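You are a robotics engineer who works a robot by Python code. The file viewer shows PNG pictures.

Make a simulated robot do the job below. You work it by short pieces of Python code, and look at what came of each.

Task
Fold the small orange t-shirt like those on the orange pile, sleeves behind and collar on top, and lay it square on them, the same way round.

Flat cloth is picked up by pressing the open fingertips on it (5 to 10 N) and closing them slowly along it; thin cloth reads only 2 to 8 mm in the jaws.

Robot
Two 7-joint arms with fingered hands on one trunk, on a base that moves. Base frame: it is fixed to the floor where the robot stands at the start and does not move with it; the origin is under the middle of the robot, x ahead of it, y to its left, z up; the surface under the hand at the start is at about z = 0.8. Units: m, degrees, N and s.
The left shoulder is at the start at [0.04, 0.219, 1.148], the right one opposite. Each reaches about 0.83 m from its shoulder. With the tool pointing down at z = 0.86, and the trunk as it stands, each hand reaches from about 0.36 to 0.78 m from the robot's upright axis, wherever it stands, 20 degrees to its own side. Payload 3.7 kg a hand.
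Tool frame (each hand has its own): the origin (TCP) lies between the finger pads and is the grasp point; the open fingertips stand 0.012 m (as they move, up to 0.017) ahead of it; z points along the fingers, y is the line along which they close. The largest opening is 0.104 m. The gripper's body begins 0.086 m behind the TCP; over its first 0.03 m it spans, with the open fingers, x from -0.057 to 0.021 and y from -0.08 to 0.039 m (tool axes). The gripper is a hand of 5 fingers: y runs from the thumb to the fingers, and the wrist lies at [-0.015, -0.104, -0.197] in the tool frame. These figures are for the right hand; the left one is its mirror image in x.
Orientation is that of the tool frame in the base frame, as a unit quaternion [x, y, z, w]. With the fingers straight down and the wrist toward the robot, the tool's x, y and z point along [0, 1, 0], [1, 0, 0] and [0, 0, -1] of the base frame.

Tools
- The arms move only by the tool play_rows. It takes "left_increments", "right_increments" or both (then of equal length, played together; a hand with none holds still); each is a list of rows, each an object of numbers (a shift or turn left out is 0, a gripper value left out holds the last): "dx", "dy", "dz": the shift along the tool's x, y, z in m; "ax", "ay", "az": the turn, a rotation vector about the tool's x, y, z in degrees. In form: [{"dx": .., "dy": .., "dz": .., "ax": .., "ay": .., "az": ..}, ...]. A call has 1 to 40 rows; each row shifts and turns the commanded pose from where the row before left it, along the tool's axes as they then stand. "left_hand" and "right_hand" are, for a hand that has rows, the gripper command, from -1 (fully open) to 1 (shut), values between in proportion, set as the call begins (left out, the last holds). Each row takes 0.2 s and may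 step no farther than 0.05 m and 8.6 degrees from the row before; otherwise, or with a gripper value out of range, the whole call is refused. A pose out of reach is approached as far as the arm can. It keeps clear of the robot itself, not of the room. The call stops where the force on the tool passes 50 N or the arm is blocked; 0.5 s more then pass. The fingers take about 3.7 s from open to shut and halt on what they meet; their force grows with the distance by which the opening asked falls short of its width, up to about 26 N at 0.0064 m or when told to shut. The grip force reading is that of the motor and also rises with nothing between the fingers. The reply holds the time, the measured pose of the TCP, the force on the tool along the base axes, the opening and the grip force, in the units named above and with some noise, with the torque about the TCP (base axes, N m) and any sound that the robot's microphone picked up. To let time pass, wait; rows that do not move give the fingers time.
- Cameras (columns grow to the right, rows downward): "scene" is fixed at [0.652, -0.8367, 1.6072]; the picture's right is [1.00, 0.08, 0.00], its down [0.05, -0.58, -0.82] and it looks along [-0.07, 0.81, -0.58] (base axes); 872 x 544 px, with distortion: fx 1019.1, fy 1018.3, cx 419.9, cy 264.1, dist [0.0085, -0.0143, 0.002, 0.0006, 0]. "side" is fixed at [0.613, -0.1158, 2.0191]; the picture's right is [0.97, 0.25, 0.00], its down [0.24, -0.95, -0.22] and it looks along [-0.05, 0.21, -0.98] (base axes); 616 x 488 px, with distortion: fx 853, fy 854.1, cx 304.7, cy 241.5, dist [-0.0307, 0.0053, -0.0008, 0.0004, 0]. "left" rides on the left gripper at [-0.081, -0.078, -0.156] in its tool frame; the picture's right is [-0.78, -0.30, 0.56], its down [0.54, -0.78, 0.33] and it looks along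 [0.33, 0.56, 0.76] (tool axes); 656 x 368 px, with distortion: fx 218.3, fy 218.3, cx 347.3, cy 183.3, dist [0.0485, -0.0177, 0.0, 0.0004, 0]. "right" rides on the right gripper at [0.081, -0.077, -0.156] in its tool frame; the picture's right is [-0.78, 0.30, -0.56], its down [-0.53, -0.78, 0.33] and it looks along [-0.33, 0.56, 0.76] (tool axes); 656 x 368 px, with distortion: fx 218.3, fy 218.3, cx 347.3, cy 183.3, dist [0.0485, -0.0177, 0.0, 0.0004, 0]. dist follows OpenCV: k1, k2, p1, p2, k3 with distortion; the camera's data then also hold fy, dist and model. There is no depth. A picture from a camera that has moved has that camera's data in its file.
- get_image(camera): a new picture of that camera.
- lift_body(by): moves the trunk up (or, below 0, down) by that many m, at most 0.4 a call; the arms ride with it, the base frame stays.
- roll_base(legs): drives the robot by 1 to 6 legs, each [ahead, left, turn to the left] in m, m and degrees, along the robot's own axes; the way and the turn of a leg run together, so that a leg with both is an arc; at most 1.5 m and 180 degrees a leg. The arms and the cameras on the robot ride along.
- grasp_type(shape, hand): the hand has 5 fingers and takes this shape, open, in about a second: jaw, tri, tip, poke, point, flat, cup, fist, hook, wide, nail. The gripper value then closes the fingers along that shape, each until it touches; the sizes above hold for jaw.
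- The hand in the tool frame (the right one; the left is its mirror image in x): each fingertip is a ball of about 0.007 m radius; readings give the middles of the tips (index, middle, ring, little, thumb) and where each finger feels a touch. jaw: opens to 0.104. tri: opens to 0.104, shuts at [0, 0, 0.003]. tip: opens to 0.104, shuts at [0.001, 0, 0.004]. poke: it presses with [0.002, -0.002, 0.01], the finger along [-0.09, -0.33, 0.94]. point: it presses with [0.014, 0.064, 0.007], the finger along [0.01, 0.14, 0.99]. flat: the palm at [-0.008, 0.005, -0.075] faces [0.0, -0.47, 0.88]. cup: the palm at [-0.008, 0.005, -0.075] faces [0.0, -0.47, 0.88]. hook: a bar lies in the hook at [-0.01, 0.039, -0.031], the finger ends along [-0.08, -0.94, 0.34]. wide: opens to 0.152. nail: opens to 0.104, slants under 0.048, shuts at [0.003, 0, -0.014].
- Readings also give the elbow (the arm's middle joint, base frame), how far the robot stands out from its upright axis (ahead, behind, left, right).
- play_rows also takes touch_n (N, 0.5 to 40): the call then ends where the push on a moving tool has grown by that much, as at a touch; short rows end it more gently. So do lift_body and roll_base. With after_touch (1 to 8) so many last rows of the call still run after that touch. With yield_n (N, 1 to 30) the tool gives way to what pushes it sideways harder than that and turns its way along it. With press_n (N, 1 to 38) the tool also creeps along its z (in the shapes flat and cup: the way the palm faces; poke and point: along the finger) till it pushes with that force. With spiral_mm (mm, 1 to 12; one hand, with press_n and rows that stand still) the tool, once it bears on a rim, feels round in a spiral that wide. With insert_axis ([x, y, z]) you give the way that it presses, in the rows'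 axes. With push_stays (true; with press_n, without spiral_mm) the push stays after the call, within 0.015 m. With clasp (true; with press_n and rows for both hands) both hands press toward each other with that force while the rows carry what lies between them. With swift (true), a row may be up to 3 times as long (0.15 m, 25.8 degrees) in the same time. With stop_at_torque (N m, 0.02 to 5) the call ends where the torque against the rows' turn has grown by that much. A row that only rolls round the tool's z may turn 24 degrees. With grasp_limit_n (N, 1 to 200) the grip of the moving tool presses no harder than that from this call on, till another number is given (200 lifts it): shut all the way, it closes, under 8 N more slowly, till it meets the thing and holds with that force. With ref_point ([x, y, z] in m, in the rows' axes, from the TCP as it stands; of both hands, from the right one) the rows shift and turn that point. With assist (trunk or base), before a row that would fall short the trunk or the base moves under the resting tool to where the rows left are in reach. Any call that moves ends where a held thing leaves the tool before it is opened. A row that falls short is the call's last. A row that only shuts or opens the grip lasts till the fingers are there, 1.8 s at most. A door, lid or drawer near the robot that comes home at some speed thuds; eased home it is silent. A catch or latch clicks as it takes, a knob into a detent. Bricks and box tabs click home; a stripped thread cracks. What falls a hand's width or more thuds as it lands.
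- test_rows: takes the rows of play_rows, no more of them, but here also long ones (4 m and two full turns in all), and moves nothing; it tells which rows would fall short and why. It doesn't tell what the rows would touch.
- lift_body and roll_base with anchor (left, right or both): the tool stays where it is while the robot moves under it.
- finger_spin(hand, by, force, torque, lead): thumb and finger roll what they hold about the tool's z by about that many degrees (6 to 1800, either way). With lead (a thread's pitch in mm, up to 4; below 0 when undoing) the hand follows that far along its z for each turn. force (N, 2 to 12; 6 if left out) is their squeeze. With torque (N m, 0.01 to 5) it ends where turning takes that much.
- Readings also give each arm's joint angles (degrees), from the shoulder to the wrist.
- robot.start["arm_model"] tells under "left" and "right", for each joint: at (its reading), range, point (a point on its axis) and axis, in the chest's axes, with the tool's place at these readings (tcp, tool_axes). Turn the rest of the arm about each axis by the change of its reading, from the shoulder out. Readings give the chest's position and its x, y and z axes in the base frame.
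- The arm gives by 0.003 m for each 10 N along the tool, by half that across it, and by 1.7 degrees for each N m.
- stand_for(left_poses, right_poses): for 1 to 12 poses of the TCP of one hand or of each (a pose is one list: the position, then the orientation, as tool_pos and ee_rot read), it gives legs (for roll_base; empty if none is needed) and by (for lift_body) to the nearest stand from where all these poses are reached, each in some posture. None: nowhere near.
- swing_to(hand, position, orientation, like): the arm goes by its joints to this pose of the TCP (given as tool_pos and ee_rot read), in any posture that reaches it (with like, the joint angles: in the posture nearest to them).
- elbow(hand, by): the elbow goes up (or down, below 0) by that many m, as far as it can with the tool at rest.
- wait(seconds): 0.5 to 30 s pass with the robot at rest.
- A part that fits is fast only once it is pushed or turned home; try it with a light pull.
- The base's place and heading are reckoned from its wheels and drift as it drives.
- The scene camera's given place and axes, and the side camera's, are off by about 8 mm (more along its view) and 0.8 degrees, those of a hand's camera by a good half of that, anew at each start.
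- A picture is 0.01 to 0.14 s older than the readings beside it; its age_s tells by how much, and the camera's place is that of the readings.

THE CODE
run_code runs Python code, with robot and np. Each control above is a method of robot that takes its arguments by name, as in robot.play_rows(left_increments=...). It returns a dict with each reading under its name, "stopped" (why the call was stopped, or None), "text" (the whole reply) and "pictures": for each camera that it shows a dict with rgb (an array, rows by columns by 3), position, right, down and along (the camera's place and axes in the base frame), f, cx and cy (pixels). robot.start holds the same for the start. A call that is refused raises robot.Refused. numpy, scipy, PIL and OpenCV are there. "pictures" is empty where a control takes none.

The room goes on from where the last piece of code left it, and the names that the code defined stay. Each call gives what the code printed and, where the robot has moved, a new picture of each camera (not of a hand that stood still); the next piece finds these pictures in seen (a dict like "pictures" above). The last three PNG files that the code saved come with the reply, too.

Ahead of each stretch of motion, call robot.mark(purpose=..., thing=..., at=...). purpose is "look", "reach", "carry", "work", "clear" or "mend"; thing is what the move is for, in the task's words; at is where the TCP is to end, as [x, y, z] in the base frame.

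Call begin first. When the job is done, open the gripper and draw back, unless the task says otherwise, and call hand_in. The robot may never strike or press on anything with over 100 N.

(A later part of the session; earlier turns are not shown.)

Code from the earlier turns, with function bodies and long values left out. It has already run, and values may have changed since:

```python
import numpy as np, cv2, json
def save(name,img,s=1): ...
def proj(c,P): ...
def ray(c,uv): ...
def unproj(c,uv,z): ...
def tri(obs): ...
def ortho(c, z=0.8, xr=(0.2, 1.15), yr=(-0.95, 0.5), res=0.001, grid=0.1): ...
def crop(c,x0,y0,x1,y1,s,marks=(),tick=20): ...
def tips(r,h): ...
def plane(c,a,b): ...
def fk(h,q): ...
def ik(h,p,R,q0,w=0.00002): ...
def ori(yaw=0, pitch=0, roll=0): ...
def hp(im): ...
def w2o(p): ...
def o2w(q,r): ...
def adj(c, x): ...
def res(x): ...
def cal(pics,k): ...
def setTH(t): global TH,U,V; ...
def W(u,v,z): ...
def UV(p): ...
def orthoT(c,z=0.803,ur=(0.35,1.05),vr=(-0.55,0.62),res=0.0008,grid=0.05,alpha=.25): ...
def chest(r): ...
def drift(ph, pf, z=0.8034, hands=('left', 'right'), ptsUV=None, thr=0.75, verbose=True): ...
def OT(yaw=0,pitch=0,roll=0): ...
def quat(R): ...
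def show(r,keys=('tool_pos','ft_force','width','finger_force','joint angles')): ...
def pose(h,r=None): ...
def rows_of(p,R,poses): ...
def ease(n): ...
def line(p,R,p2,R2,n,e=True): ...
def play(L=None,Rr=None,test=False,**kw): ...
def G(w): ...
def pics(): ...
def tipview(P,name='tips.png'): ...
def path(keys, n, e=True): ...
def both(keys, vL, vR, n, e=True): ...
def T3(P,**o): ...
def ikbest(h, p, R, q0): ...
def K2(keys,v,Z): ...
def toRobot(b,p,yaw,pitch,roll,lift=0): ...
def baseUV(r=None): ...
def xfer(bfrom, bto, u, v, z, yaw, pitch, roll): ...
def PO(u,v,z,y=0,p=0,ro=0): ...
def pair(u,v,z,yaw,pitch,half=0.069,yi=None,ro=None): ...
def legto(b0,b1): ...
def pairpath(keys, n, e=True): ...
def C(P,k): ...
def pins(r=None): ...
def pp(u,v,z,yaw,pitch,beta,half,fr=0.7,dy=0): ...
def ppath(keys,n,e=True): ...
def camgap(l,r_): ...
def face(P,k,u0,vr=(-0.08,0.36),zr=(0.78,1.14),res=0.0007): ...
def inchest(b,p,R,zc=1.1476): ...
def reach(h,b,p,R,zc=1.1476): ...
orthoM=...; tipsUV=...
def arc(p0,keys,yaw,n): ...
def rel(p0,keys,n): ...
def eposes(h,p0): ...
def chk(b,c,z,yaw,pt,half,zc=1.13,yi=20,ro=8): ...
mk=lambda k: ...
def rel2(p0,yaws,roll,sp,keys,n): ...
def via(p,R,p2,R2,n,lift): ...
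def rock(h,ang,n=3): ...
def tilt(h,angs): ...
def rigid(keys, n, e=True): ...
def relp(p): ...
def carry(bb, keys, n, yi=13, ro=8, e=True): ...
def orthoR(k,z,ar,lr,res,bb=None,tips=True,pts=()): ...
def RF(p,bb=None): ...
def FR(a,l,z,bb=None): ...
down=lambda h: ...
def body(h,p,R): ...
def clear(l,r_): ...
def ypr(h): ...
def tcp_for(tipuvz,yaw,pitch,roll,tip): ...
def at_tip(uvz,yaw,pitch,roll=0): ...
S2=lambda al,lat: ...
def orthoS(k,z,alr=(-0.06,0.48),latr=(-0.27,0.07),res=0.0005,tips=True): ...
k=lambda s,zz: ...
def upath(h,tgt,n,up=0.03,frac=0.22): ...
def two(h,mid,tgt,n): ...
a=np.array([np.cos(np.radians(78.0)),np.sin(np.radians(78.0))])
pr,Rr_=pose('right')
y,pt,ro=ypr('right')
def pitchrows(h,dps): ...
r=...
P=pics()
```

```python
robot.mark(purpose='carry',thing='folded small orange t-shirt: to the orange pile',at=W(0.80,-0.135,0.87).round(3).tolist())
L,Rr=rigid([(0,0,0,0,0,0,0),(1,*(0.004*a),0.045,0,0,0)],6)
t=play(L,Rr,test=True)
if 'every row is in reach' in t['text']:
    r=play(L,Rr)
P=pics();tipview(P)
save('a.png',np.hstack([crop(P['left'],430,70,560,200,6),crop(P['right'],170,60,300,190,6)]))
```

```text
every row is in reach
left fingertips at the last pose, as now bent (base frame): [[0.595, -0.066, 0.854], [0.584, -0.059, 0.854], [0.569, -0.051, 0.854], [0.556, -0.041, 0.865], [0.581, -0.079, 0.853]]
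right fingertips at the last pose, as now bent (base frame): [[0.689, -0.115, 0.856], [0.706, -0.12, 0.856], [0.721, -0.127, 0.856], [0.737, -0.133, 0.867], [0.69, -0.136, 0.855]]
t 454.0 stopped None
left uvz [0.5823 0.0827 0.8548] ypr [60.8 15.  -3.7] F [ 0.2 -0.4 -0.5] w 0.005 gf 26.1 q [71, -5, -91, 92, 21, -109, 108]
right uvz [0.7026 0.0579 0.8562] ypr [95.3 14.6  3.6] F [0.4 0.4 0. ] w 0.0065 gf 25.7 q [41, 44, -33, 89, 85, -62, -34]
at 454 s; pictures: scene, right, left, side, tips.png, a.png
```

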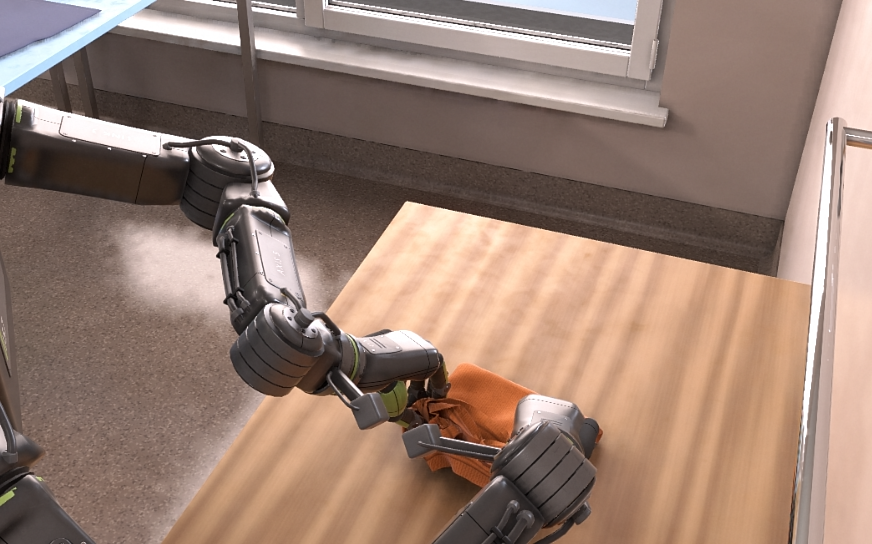

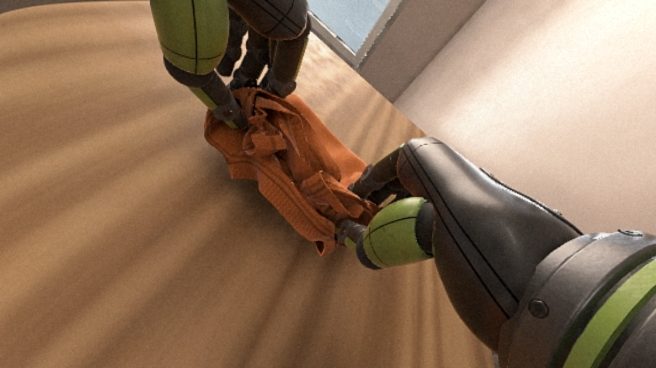

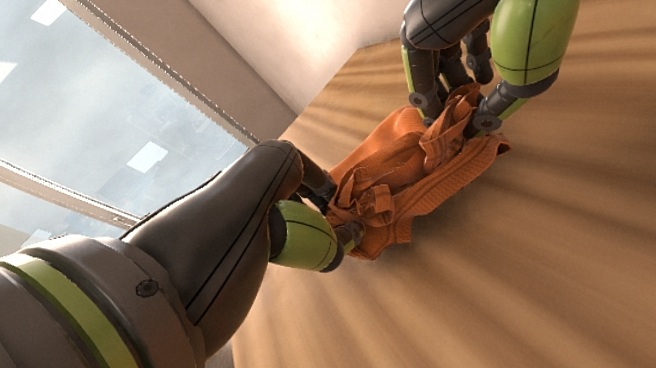

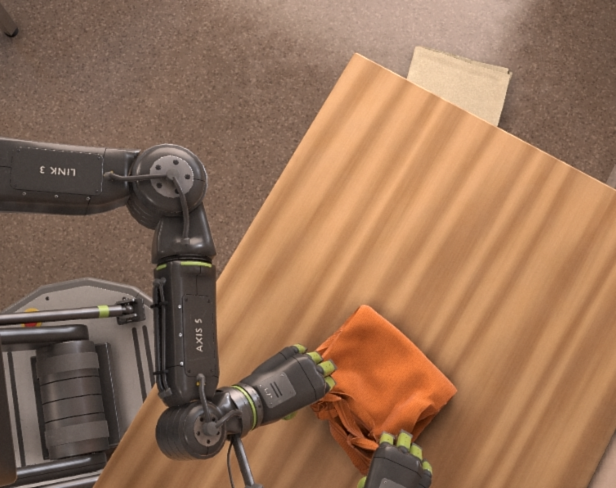

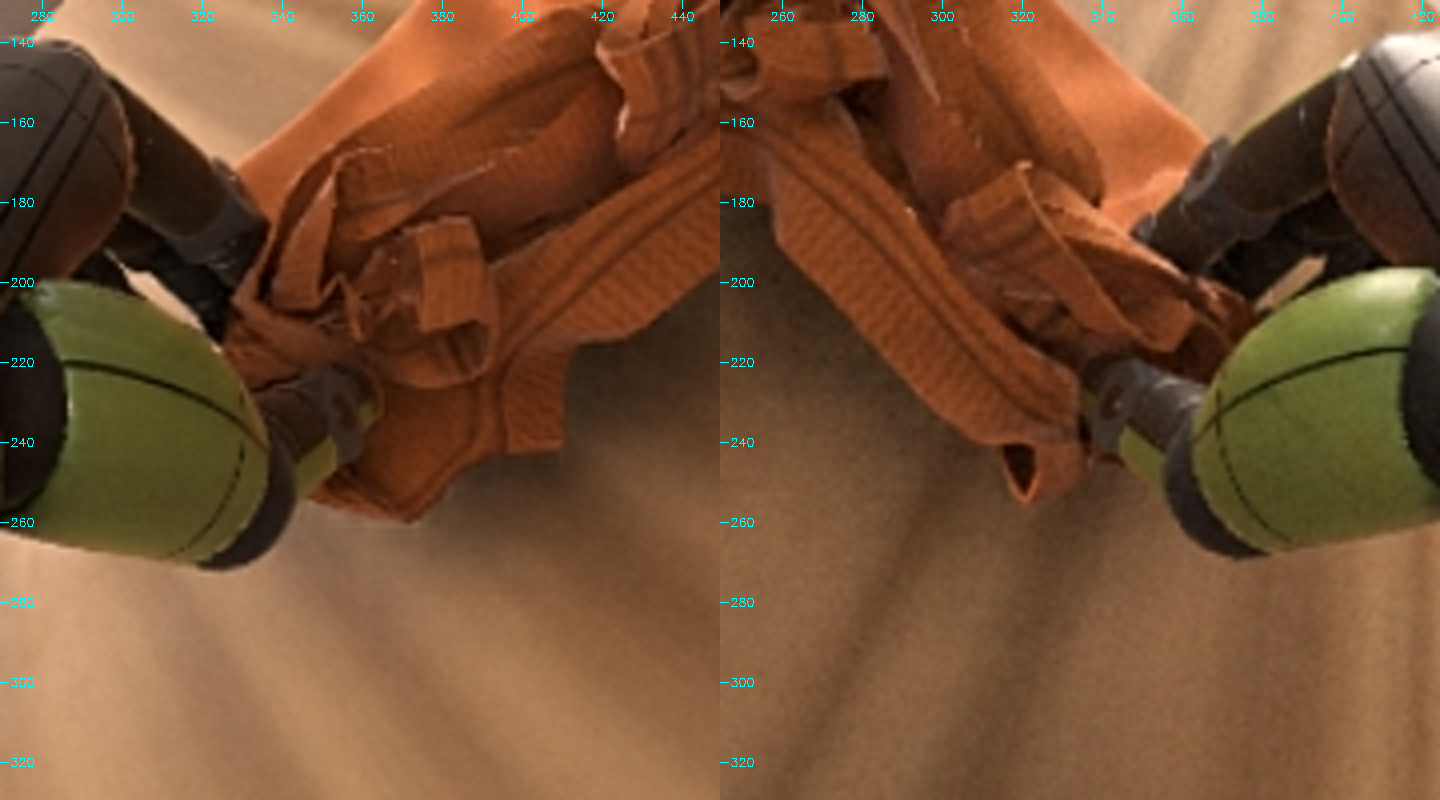

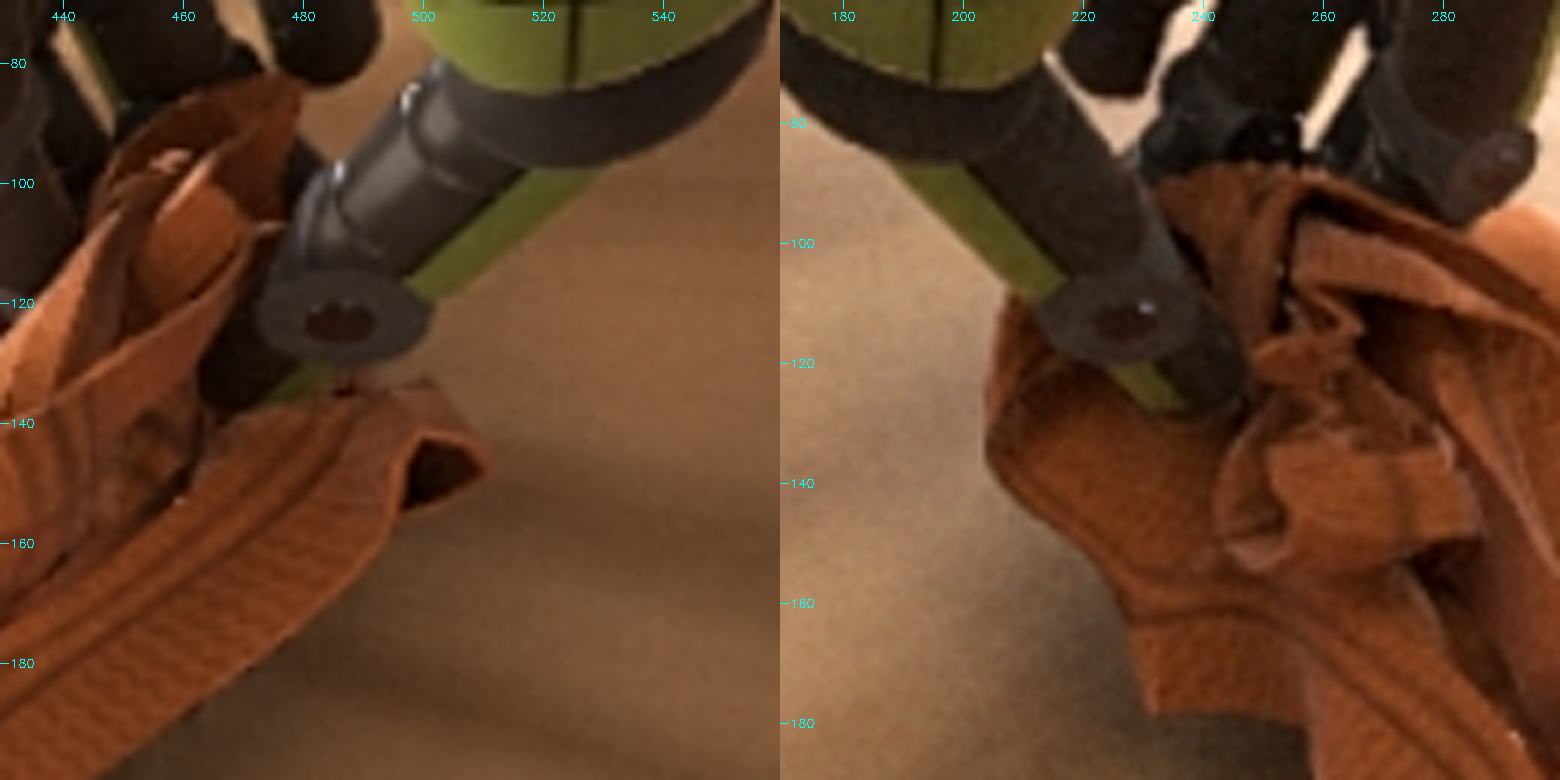

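```python
L,Rr=rigid([(0,0,0,0,0,0,0),(1,*(0.02*a),0.05,-1,-1,0),(2,*(0.06*a),0.10,-4,-4,0),(3,*(0.09*a+[-0.01,0]),0.165,-10,-7,0)],12)
t=play(L,Rr,test=True)
if 'every row is in reach' in t['text']:
    r=play(L,Rr)
P=pics();tipview(P)
save('a.png',np.hstack([crop(P['left'],330,60,590,320,3),crop(P['right'],130,60,390,320,3)]))
```

```text
every row is in reach
left fingertips at the last pose, as now bent (base frame): [[0.633, 0.023, 1.017], [0.622, 0.031, 1.016], [0.608, 0.041, 1.016], [0.599, 0.054, 1.028], [0.617, 0.012, 1.018]]
right fingertips at the last pose, as now bent (base frame): [[0.719, -0.043, 1.018], [0.734, -0.051, 1.018], [0.746, -0.063, 1.019], [0.762, -0.068, 1.03], [0.716, -0.062, 1.019]]
t 457.0 stopped None
left uvz [0.5937 0.1812 1.0193] ypr [51.4  8.6 -5.8] F [-0.5 -0.1 -0.1] w 0.0035 gf 26.3 q [89, 10, -74, 95, 43, -99, 85]
right uvz [0.7087 0.1357 1.0214] ypr [84.8  8.   5.4] F [0.  0.3 0.2] w 0.0062 gf 25.3 q [71, 32, -40, 80, 75, -80, -7]
at 457 s; pictures: scene, right, left, side, tips.png, a.png
```

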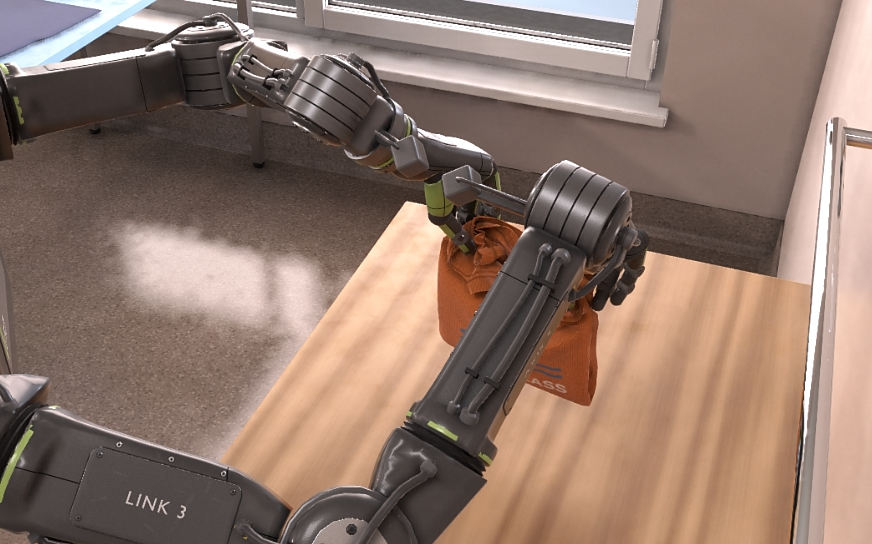

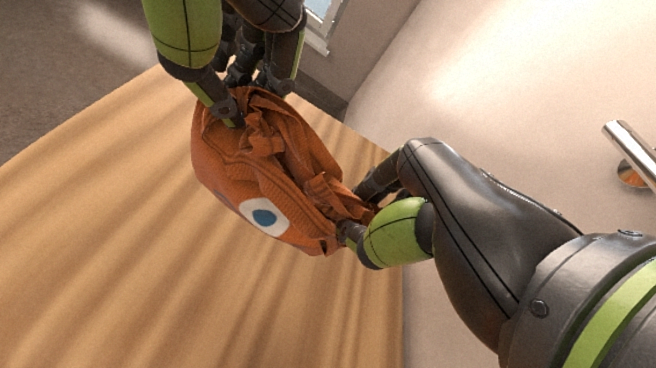

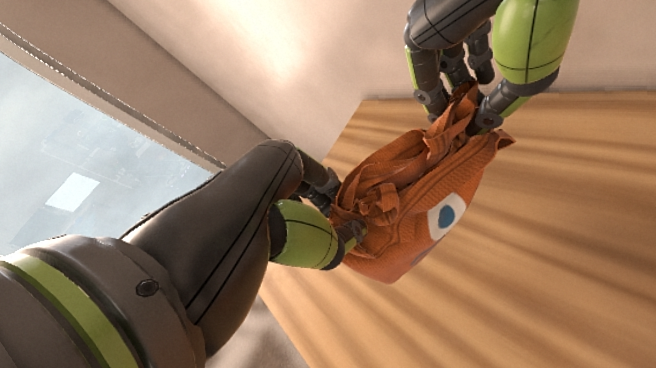

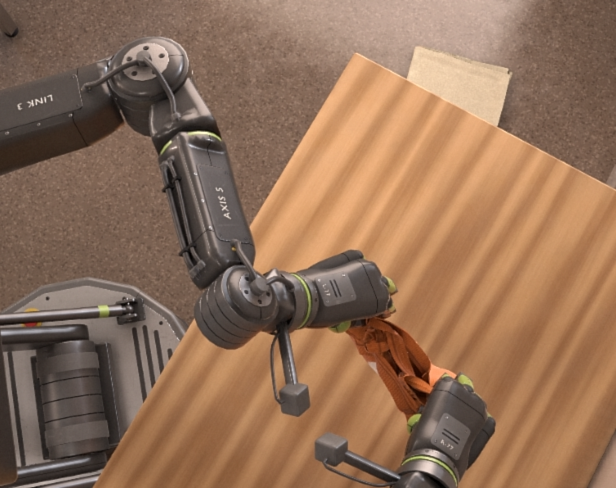

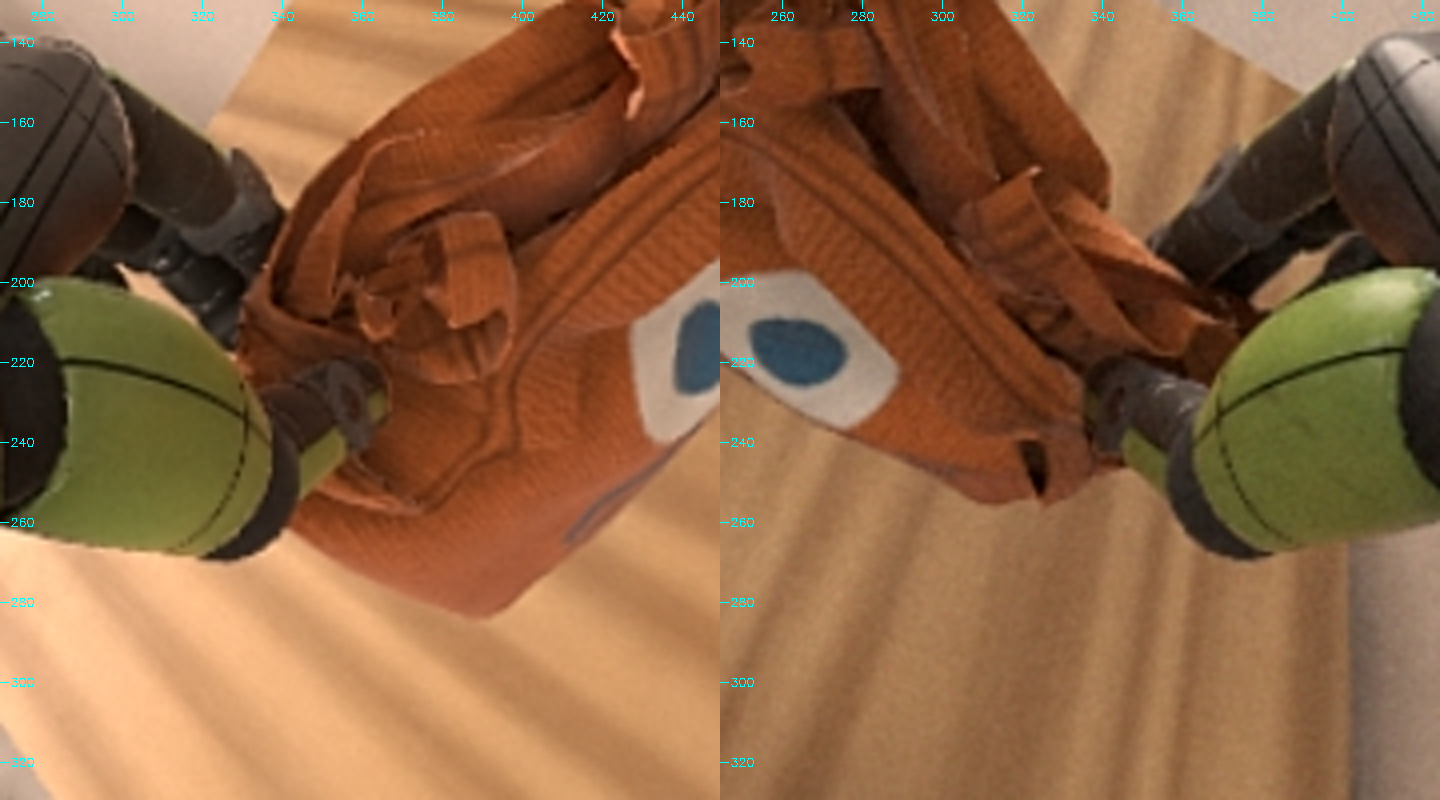

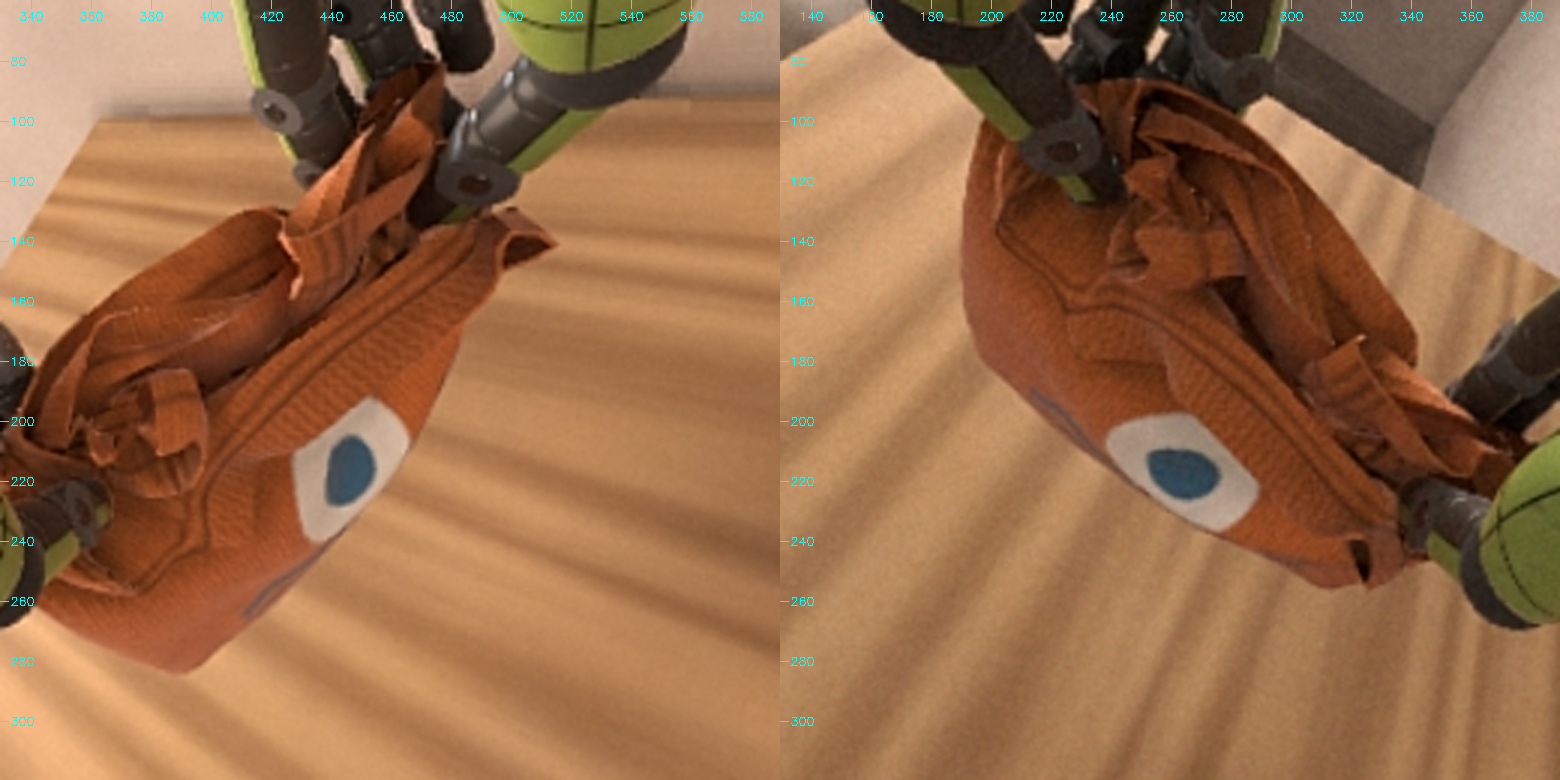

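```python
save('a.png',np.hstack([crop(P['scene'],420,190,640,420,4),crop(P['side'],320,290,470,440,4)[:0].reshape(920,0,3) if False else cv2.resize(crop(P['side'],320,290,470,440,4),(920,920))]))
T3(P,left=(390,284),scene=(441,341),right=(197,180))
T3(P,right=(322,254),scene=(590,404))
T3(P,left=(447,216),right=(263,218))
print(UV(pose('left')[0]),UV(pose('right')[0]),baseUV())
```

```text
[0.5655 0.19   0.8763] [[0.7, -2.2], [-0.5, 0.8], [-1.9, -1.3]]
[0.7469 0.1527 0.8816] [[-3.8, 1.7], [4.7, -3.0]]
[0.6513 0.1381 0.9547] [[-1.7, -1.7], [-1.7, 1.6]]
[0.59365688 0.1812395  1.0193    ] [0.70870319 0.1357291  1.0214    ] [ 0.16093444 -0.15222863 41.3       ]
at 457 s; pictures: a.png
```

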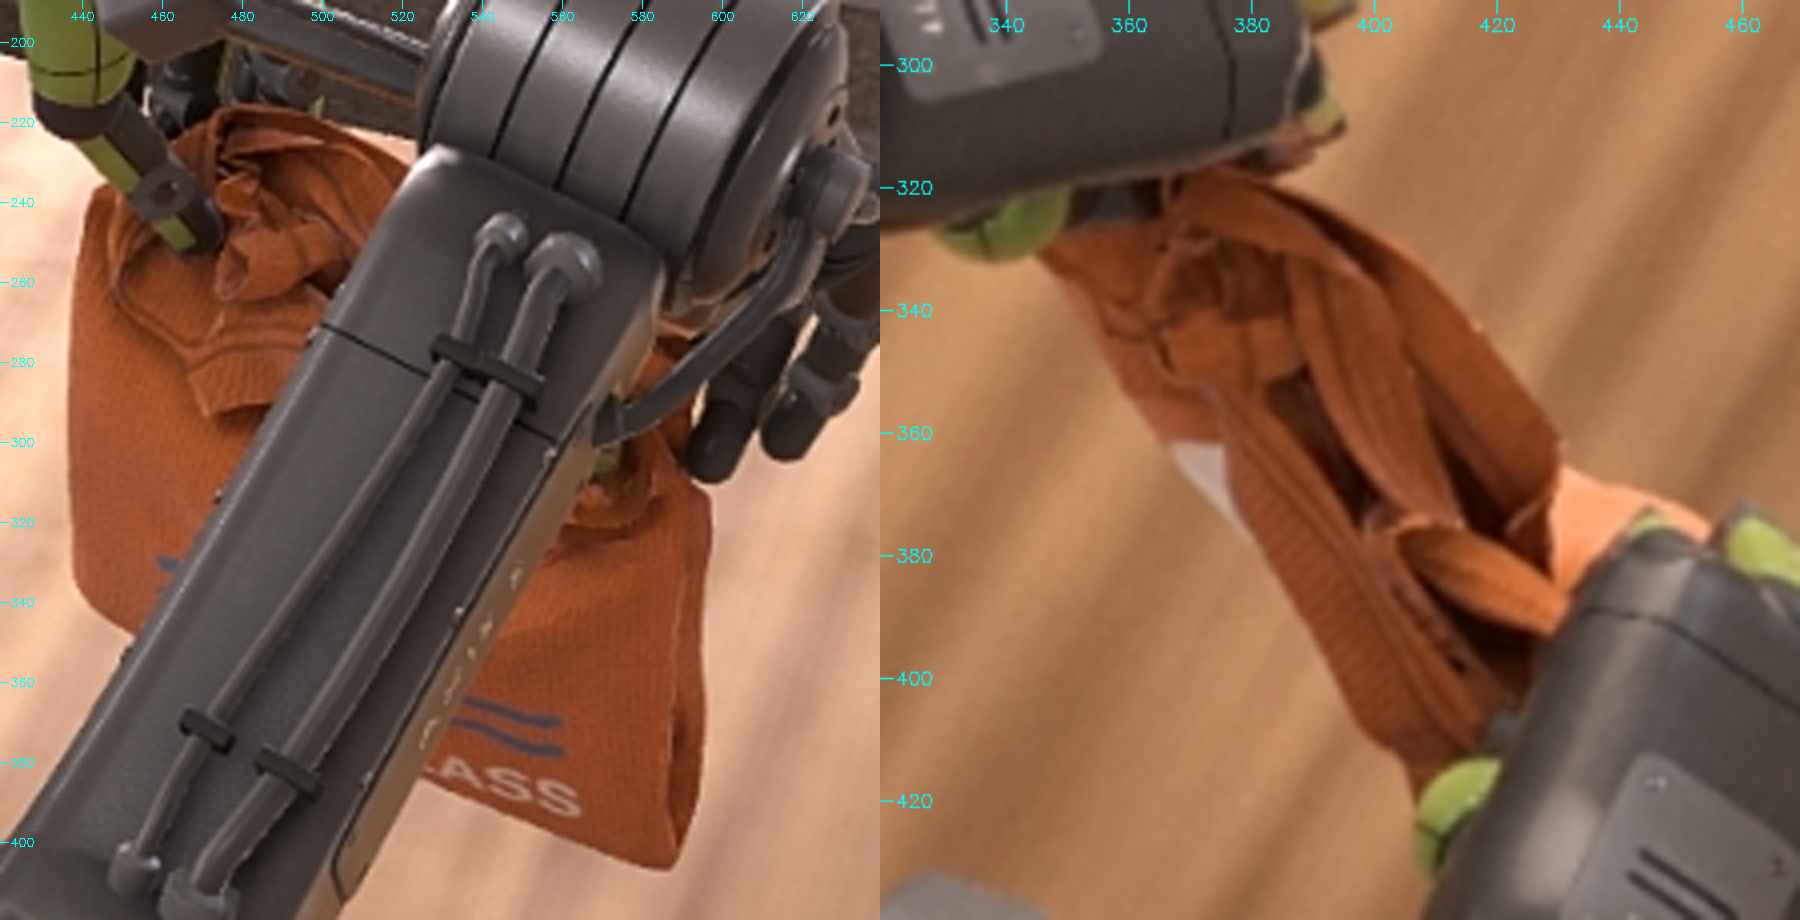

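```python
bb=baseUV();pl,pr=UV(pose('left')[0]),UV(pose('right')[0]);c=(pl+pr)/2
yawp=np.degrees(np.arctan2(*(pl-pr)[[1,0]]))-90;print(yawp)
tg=UV(FR(0.41,0.0,1.035));dd=tg-c
L,Rr=rigid([(0,0,0,0,0,0,0),(1,*dd,bb[2]-yawp,2,0)],14)
t=play(L,Rr,test=True)
b1=(0.205,-0.197,0.0);leg=legto(bb,b1);leg[2]/=1.02;print(leg)
if 'every row is in reach' in t['text']:
    r=play(L,Rr)
    r=robot.roll_base(legs=[leg]);show(r);print(baseUV())
P=pics()
save('a.png',np.hstack([orthoM(k,0.845,(0.52,0.92),(-0.38,-0.02),0.0005) for k in ('left','right')]));tipview(P)
```

```text
68.41707344106416
every row is in reach
left fingertips at the last pose, as now bent (base frame): [[0.472, 0.042, 1.032], [0.465, 0.058, 1.031], [0.456, 0.073, 1.031], [0.454, 0.089, 1.043], [0.452, 0.04, 1.032]]
right fingertips at the last pose, as now bent (base frame): [[0.52, -0.056, 1.034], [0.526, -0.067, 1.033], [0.532, -0.083, 1.033], [0.544, -0.096, 1.045], [0.507, -0.07, 1.034]]
[0.02600477825746332, -0.05869752778421627, -40.490196078431374]
t 464.1 stopped None
left uvz [0.4279 0.1649 1.034 ] ypr [23.9 10.3 -5.4] F [-0.2 -0.5  0.2] w 0.0034 gf 26.0 q [85, 41, -64, 134, 59, -90, 71]
right uvz [0.5096 0.072  1.0364] ypr [58.1 10.   4.9] F [0.1 0.3 0.2] w 0.0058 gf 25.7 q [73, 32, -50, 134, 54, -103, 65]
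t 466.5 stopped None
left uvz [ 0.6189 -0.1419  1.0337] ypr [-18.5  10.1  -5.4] F [-0.5  0.2 -0.2] w 0.0032 gf 25.9 q [85, 41, -64, 134, 59, -90, 71]
right uvz [ 0.6161 -0.2655  1.0357] ypr [15.3  9.9  5.1] F [ 0.4 -0.1  0.4] w 0.0055 gf 25.7 q [73, 32, -50, 134, 54, -103, 65]
[ 0.21034196 -0.20203653 -1.        ]
at 467 s; pictures: scene, right, left, side, a.png, tips.png
```

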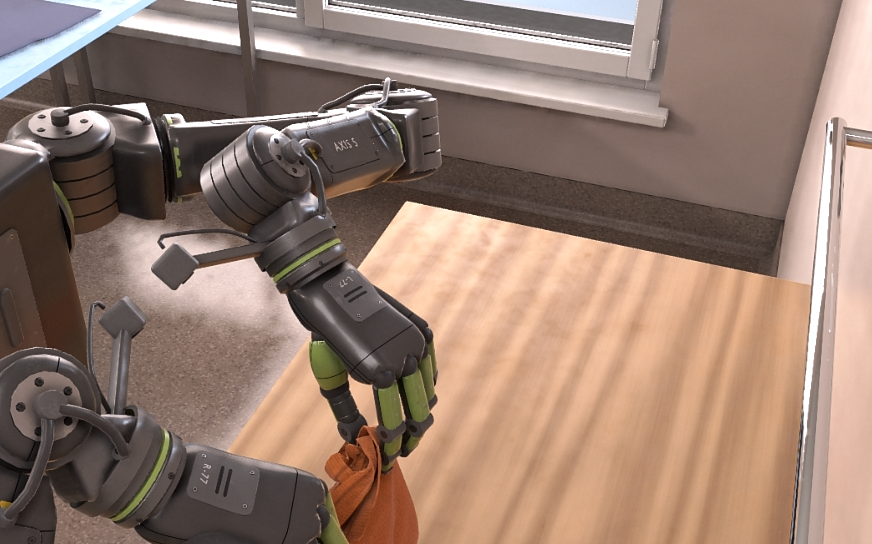

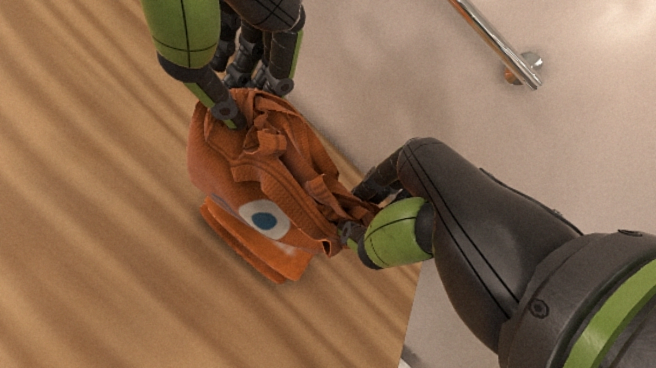

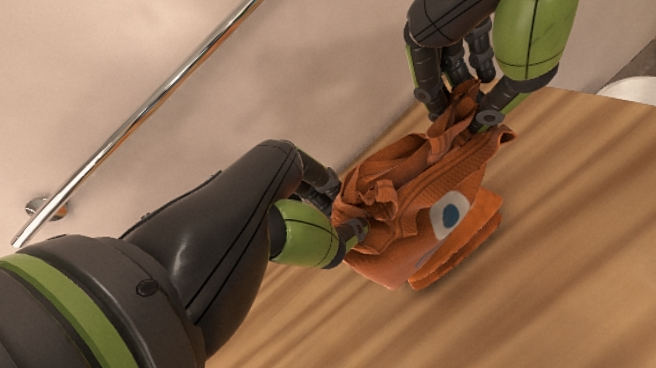

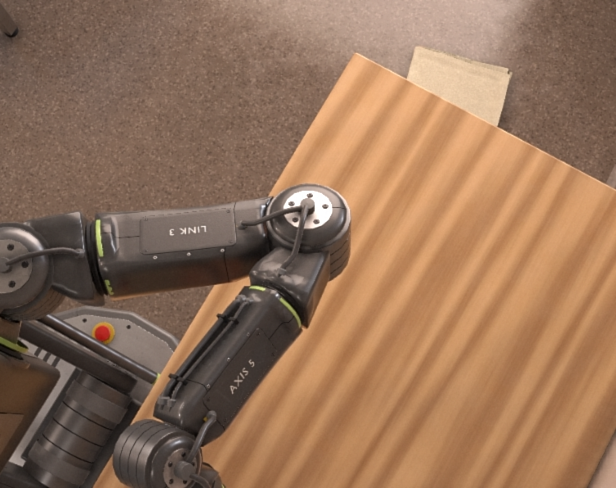

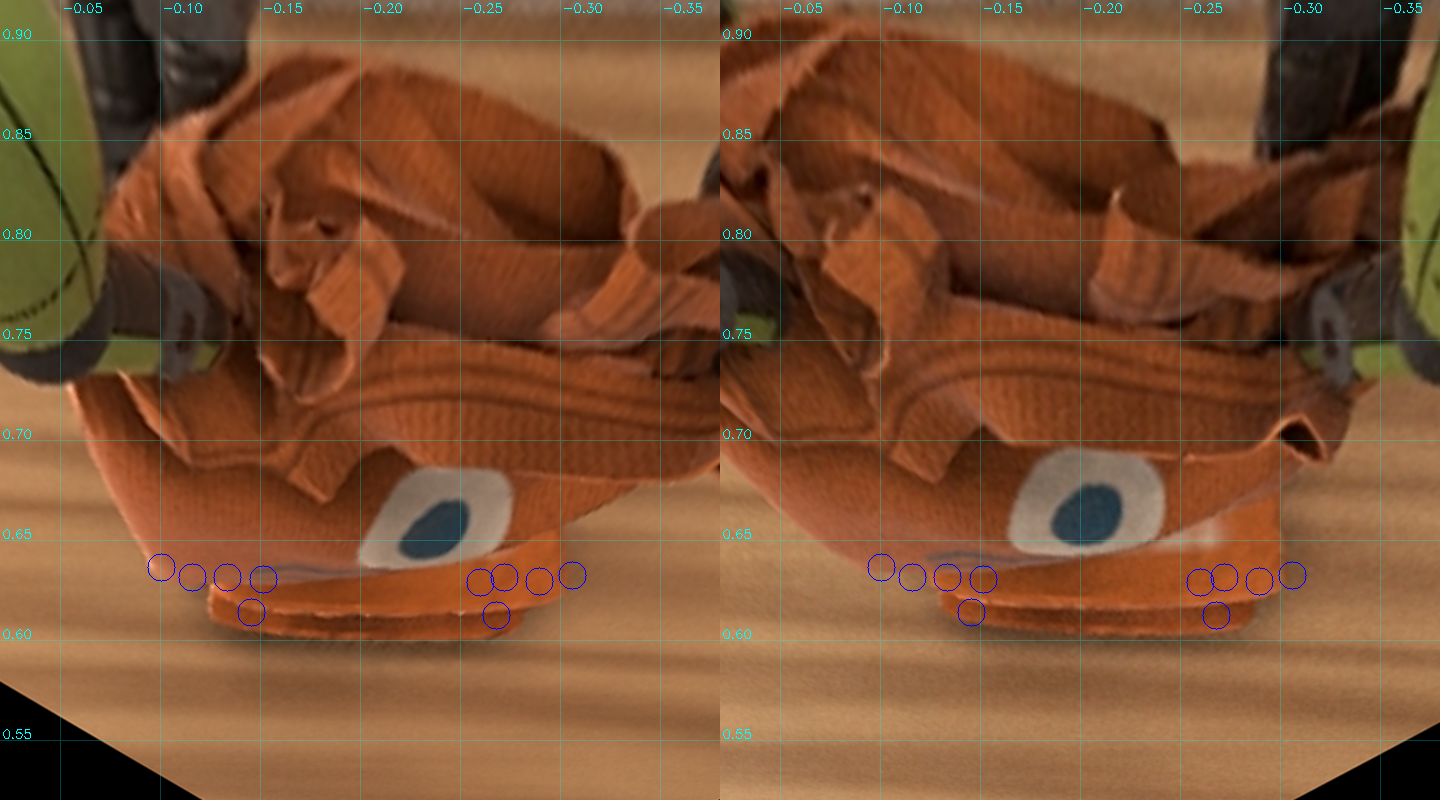

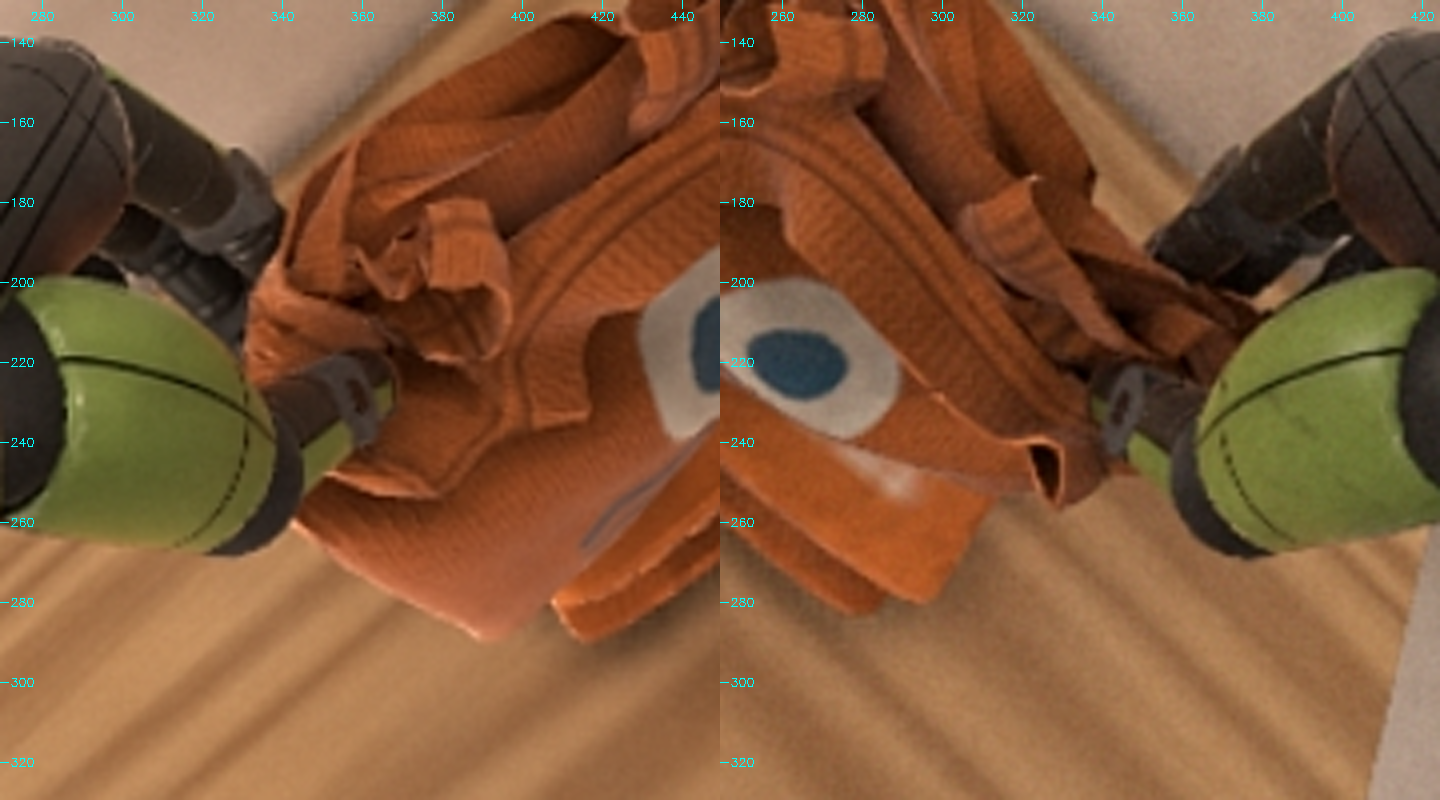

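```python
save('a.png',np.hstack([crop(P['left'],380,170,520,310,6,tick=10),crop(P['right'],185,170,325,310,6,tick=10)]))
```

```text
at 467 s; pictures: a.png
```

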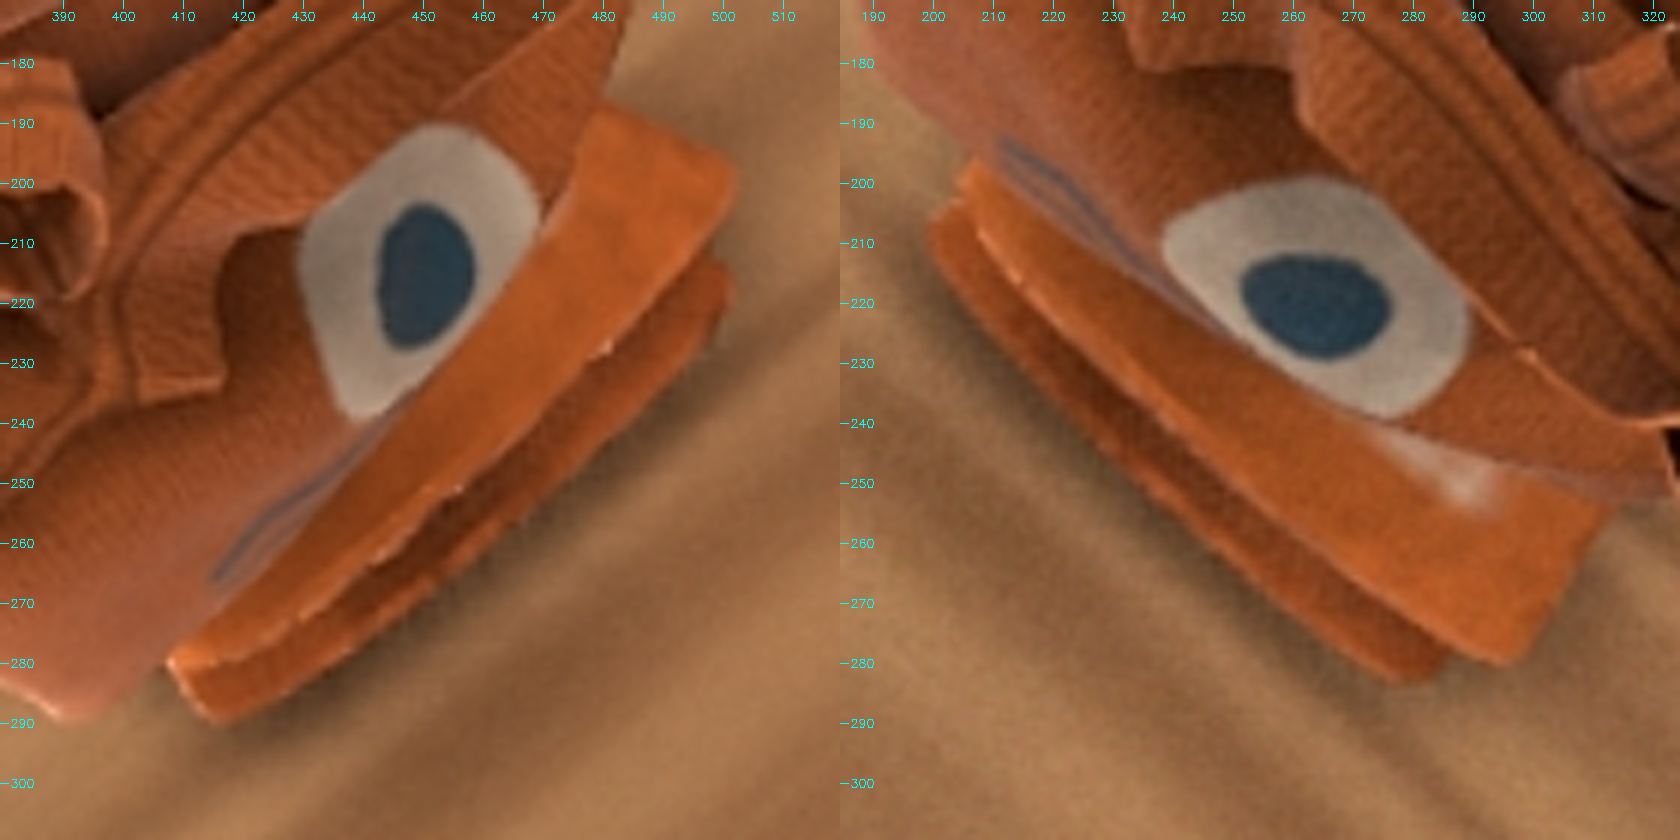

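```python
P=pics()
print(P.keys())
for h in ['left','right']:
    print(h, UV(pose(h)[0]), ypr(h), tipsUV(h))
save('a.png',P['left']['rgb'],2)
save('b.png',P['right']['rgb'],2)
save('c.png',P['scene']['rgb'],1)
```

```text
dict_keys(['side', 'scene', 'left', 'right'])
left [ 0.61892032 -0.14186013  1.0337    ] [np.float64(-18.518722038426738), np.float64(10.149483283263695), np.float64(-5.40458873457049)] [[ 0.63036233 -0.15150424  1.03202626]
 [ 0.63138866 -0.13390006  1.03058426]
 [ 0.6314375  -0.11643948  1.03066011]
 [ 0.63627655 -0.1009252   1.04220138]
 [ 0.61388705 -0.14593743  1.03156181]]
right [ 0.61606338 -0.26552111  1.0357    ] [np.float64(15.305405816878459), np.float64(9.902889877322226), np.float64(5.063115564204747)] [[ 0.62865076 -0.26034947  1.03392746]
 [ 0.63132024 -0.27206916  1.0322473 ]
 [ 0.62910649 -0.28956723  1.03255818]
 [ 0.63228063 -0.30604432  1.0445865 ]
 [ 0.61206705 -0.26843056  1.03310491]]
at 467 s; pictures: a.png, b.png, c.png
```

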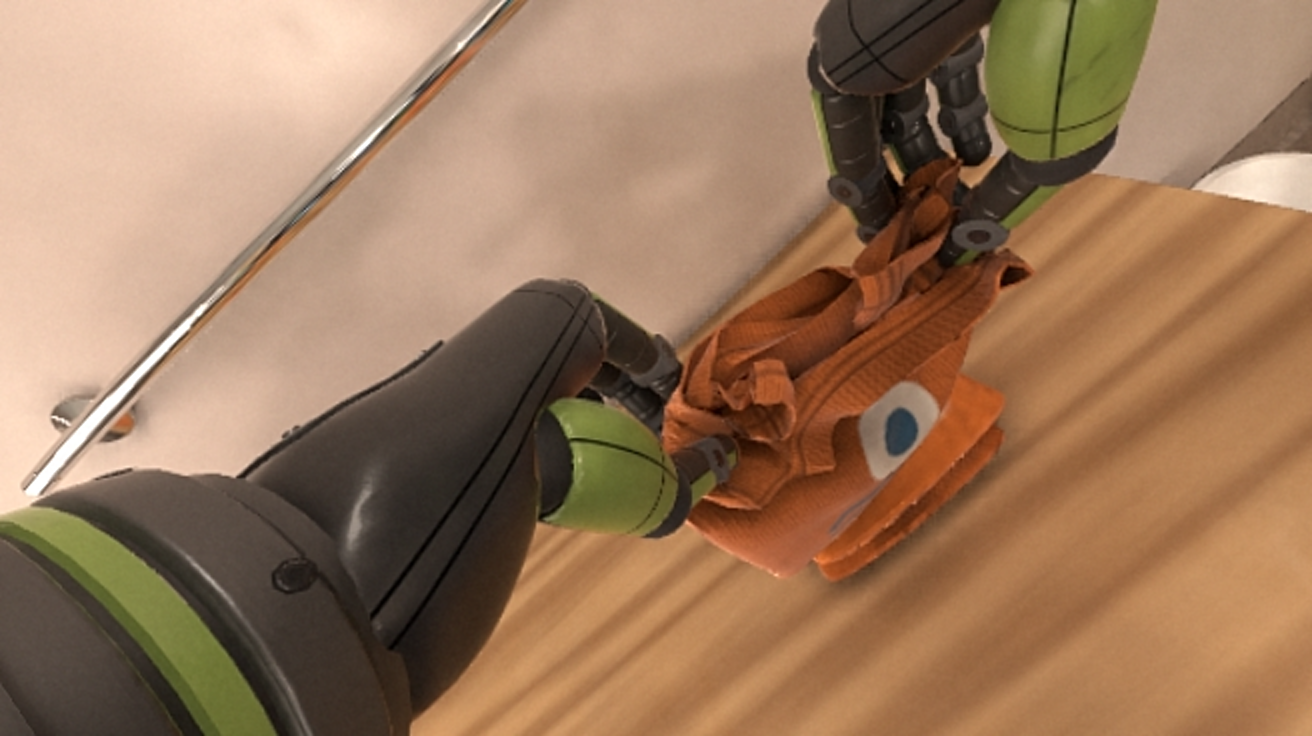

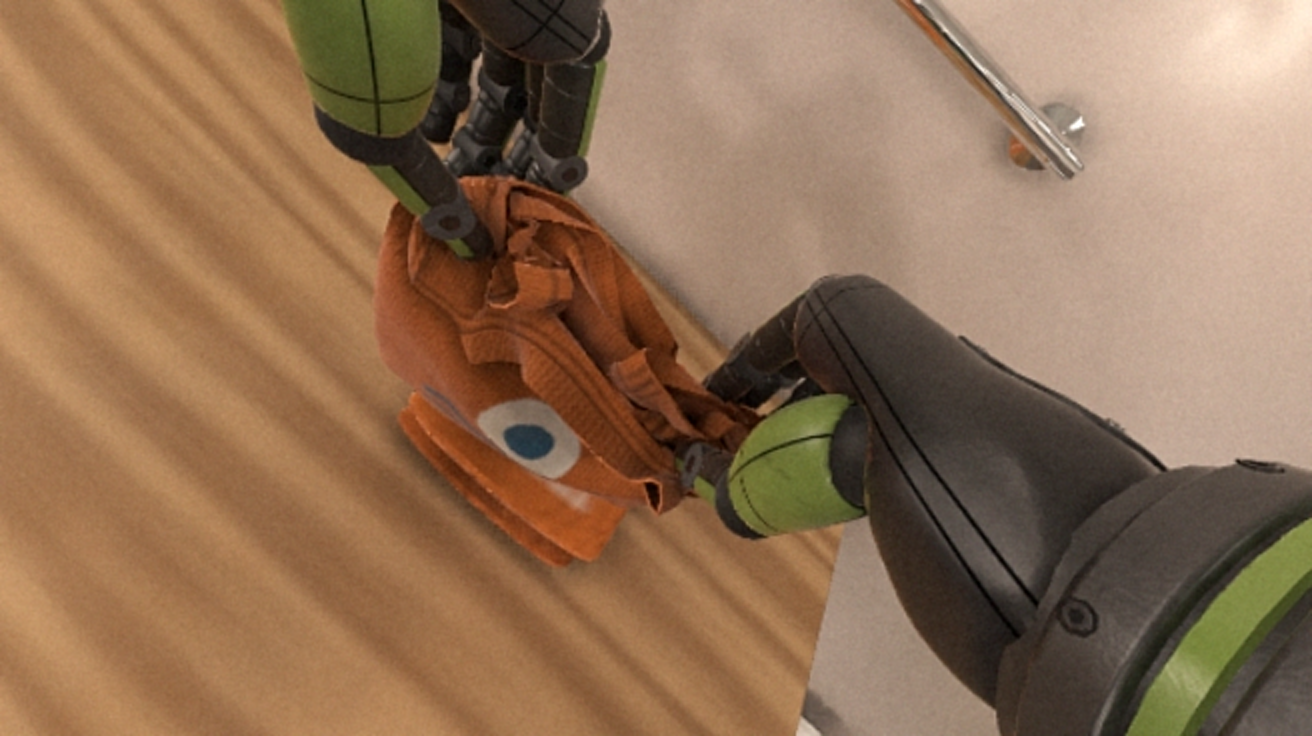

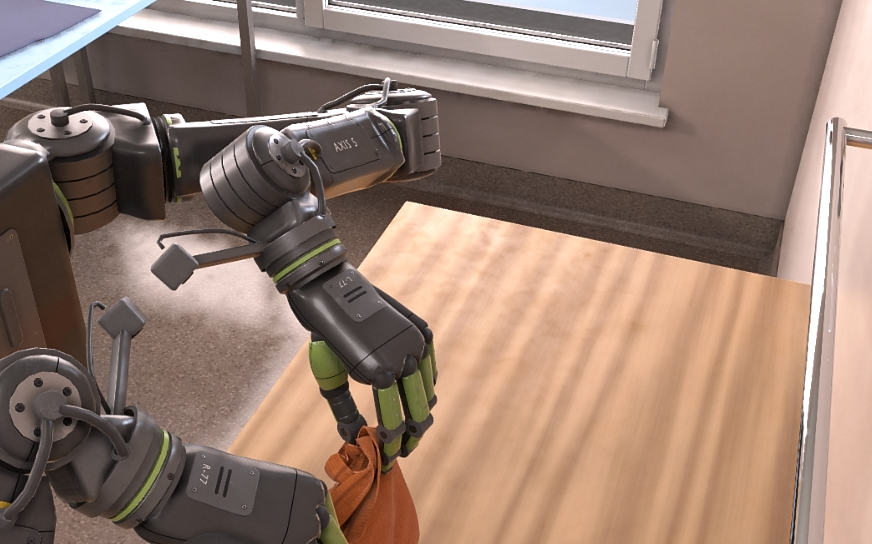

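```python
save('a.png',crop(P['left'],320,110,540,310,5))
save('b.png',crop(P['right'],160,100,380,300,5))
T3(P,left=(408,280),right=(205,200))
T3(P,left=(502,200),right=(296,279))
a=orthoM('left',0.845,(0.52,0.76),(-0.36,-0.06),0.0005);b=orthoM('right',0.845,(0.52,0.76),(-0.36,-0.06),0.0005)
save('c.png',np.hstack([a,b]))
```

```text
[ 0.6294 -0.1256  0.8398] [[-0.2, -0.2], [-0.3, 0.2]]
[ 0.6221 -0.2977  0.8508] [[-1.6, -1.4], [-1.4, 1.5]]
at 467 s; pictures: a.png, b.png, c.png
```

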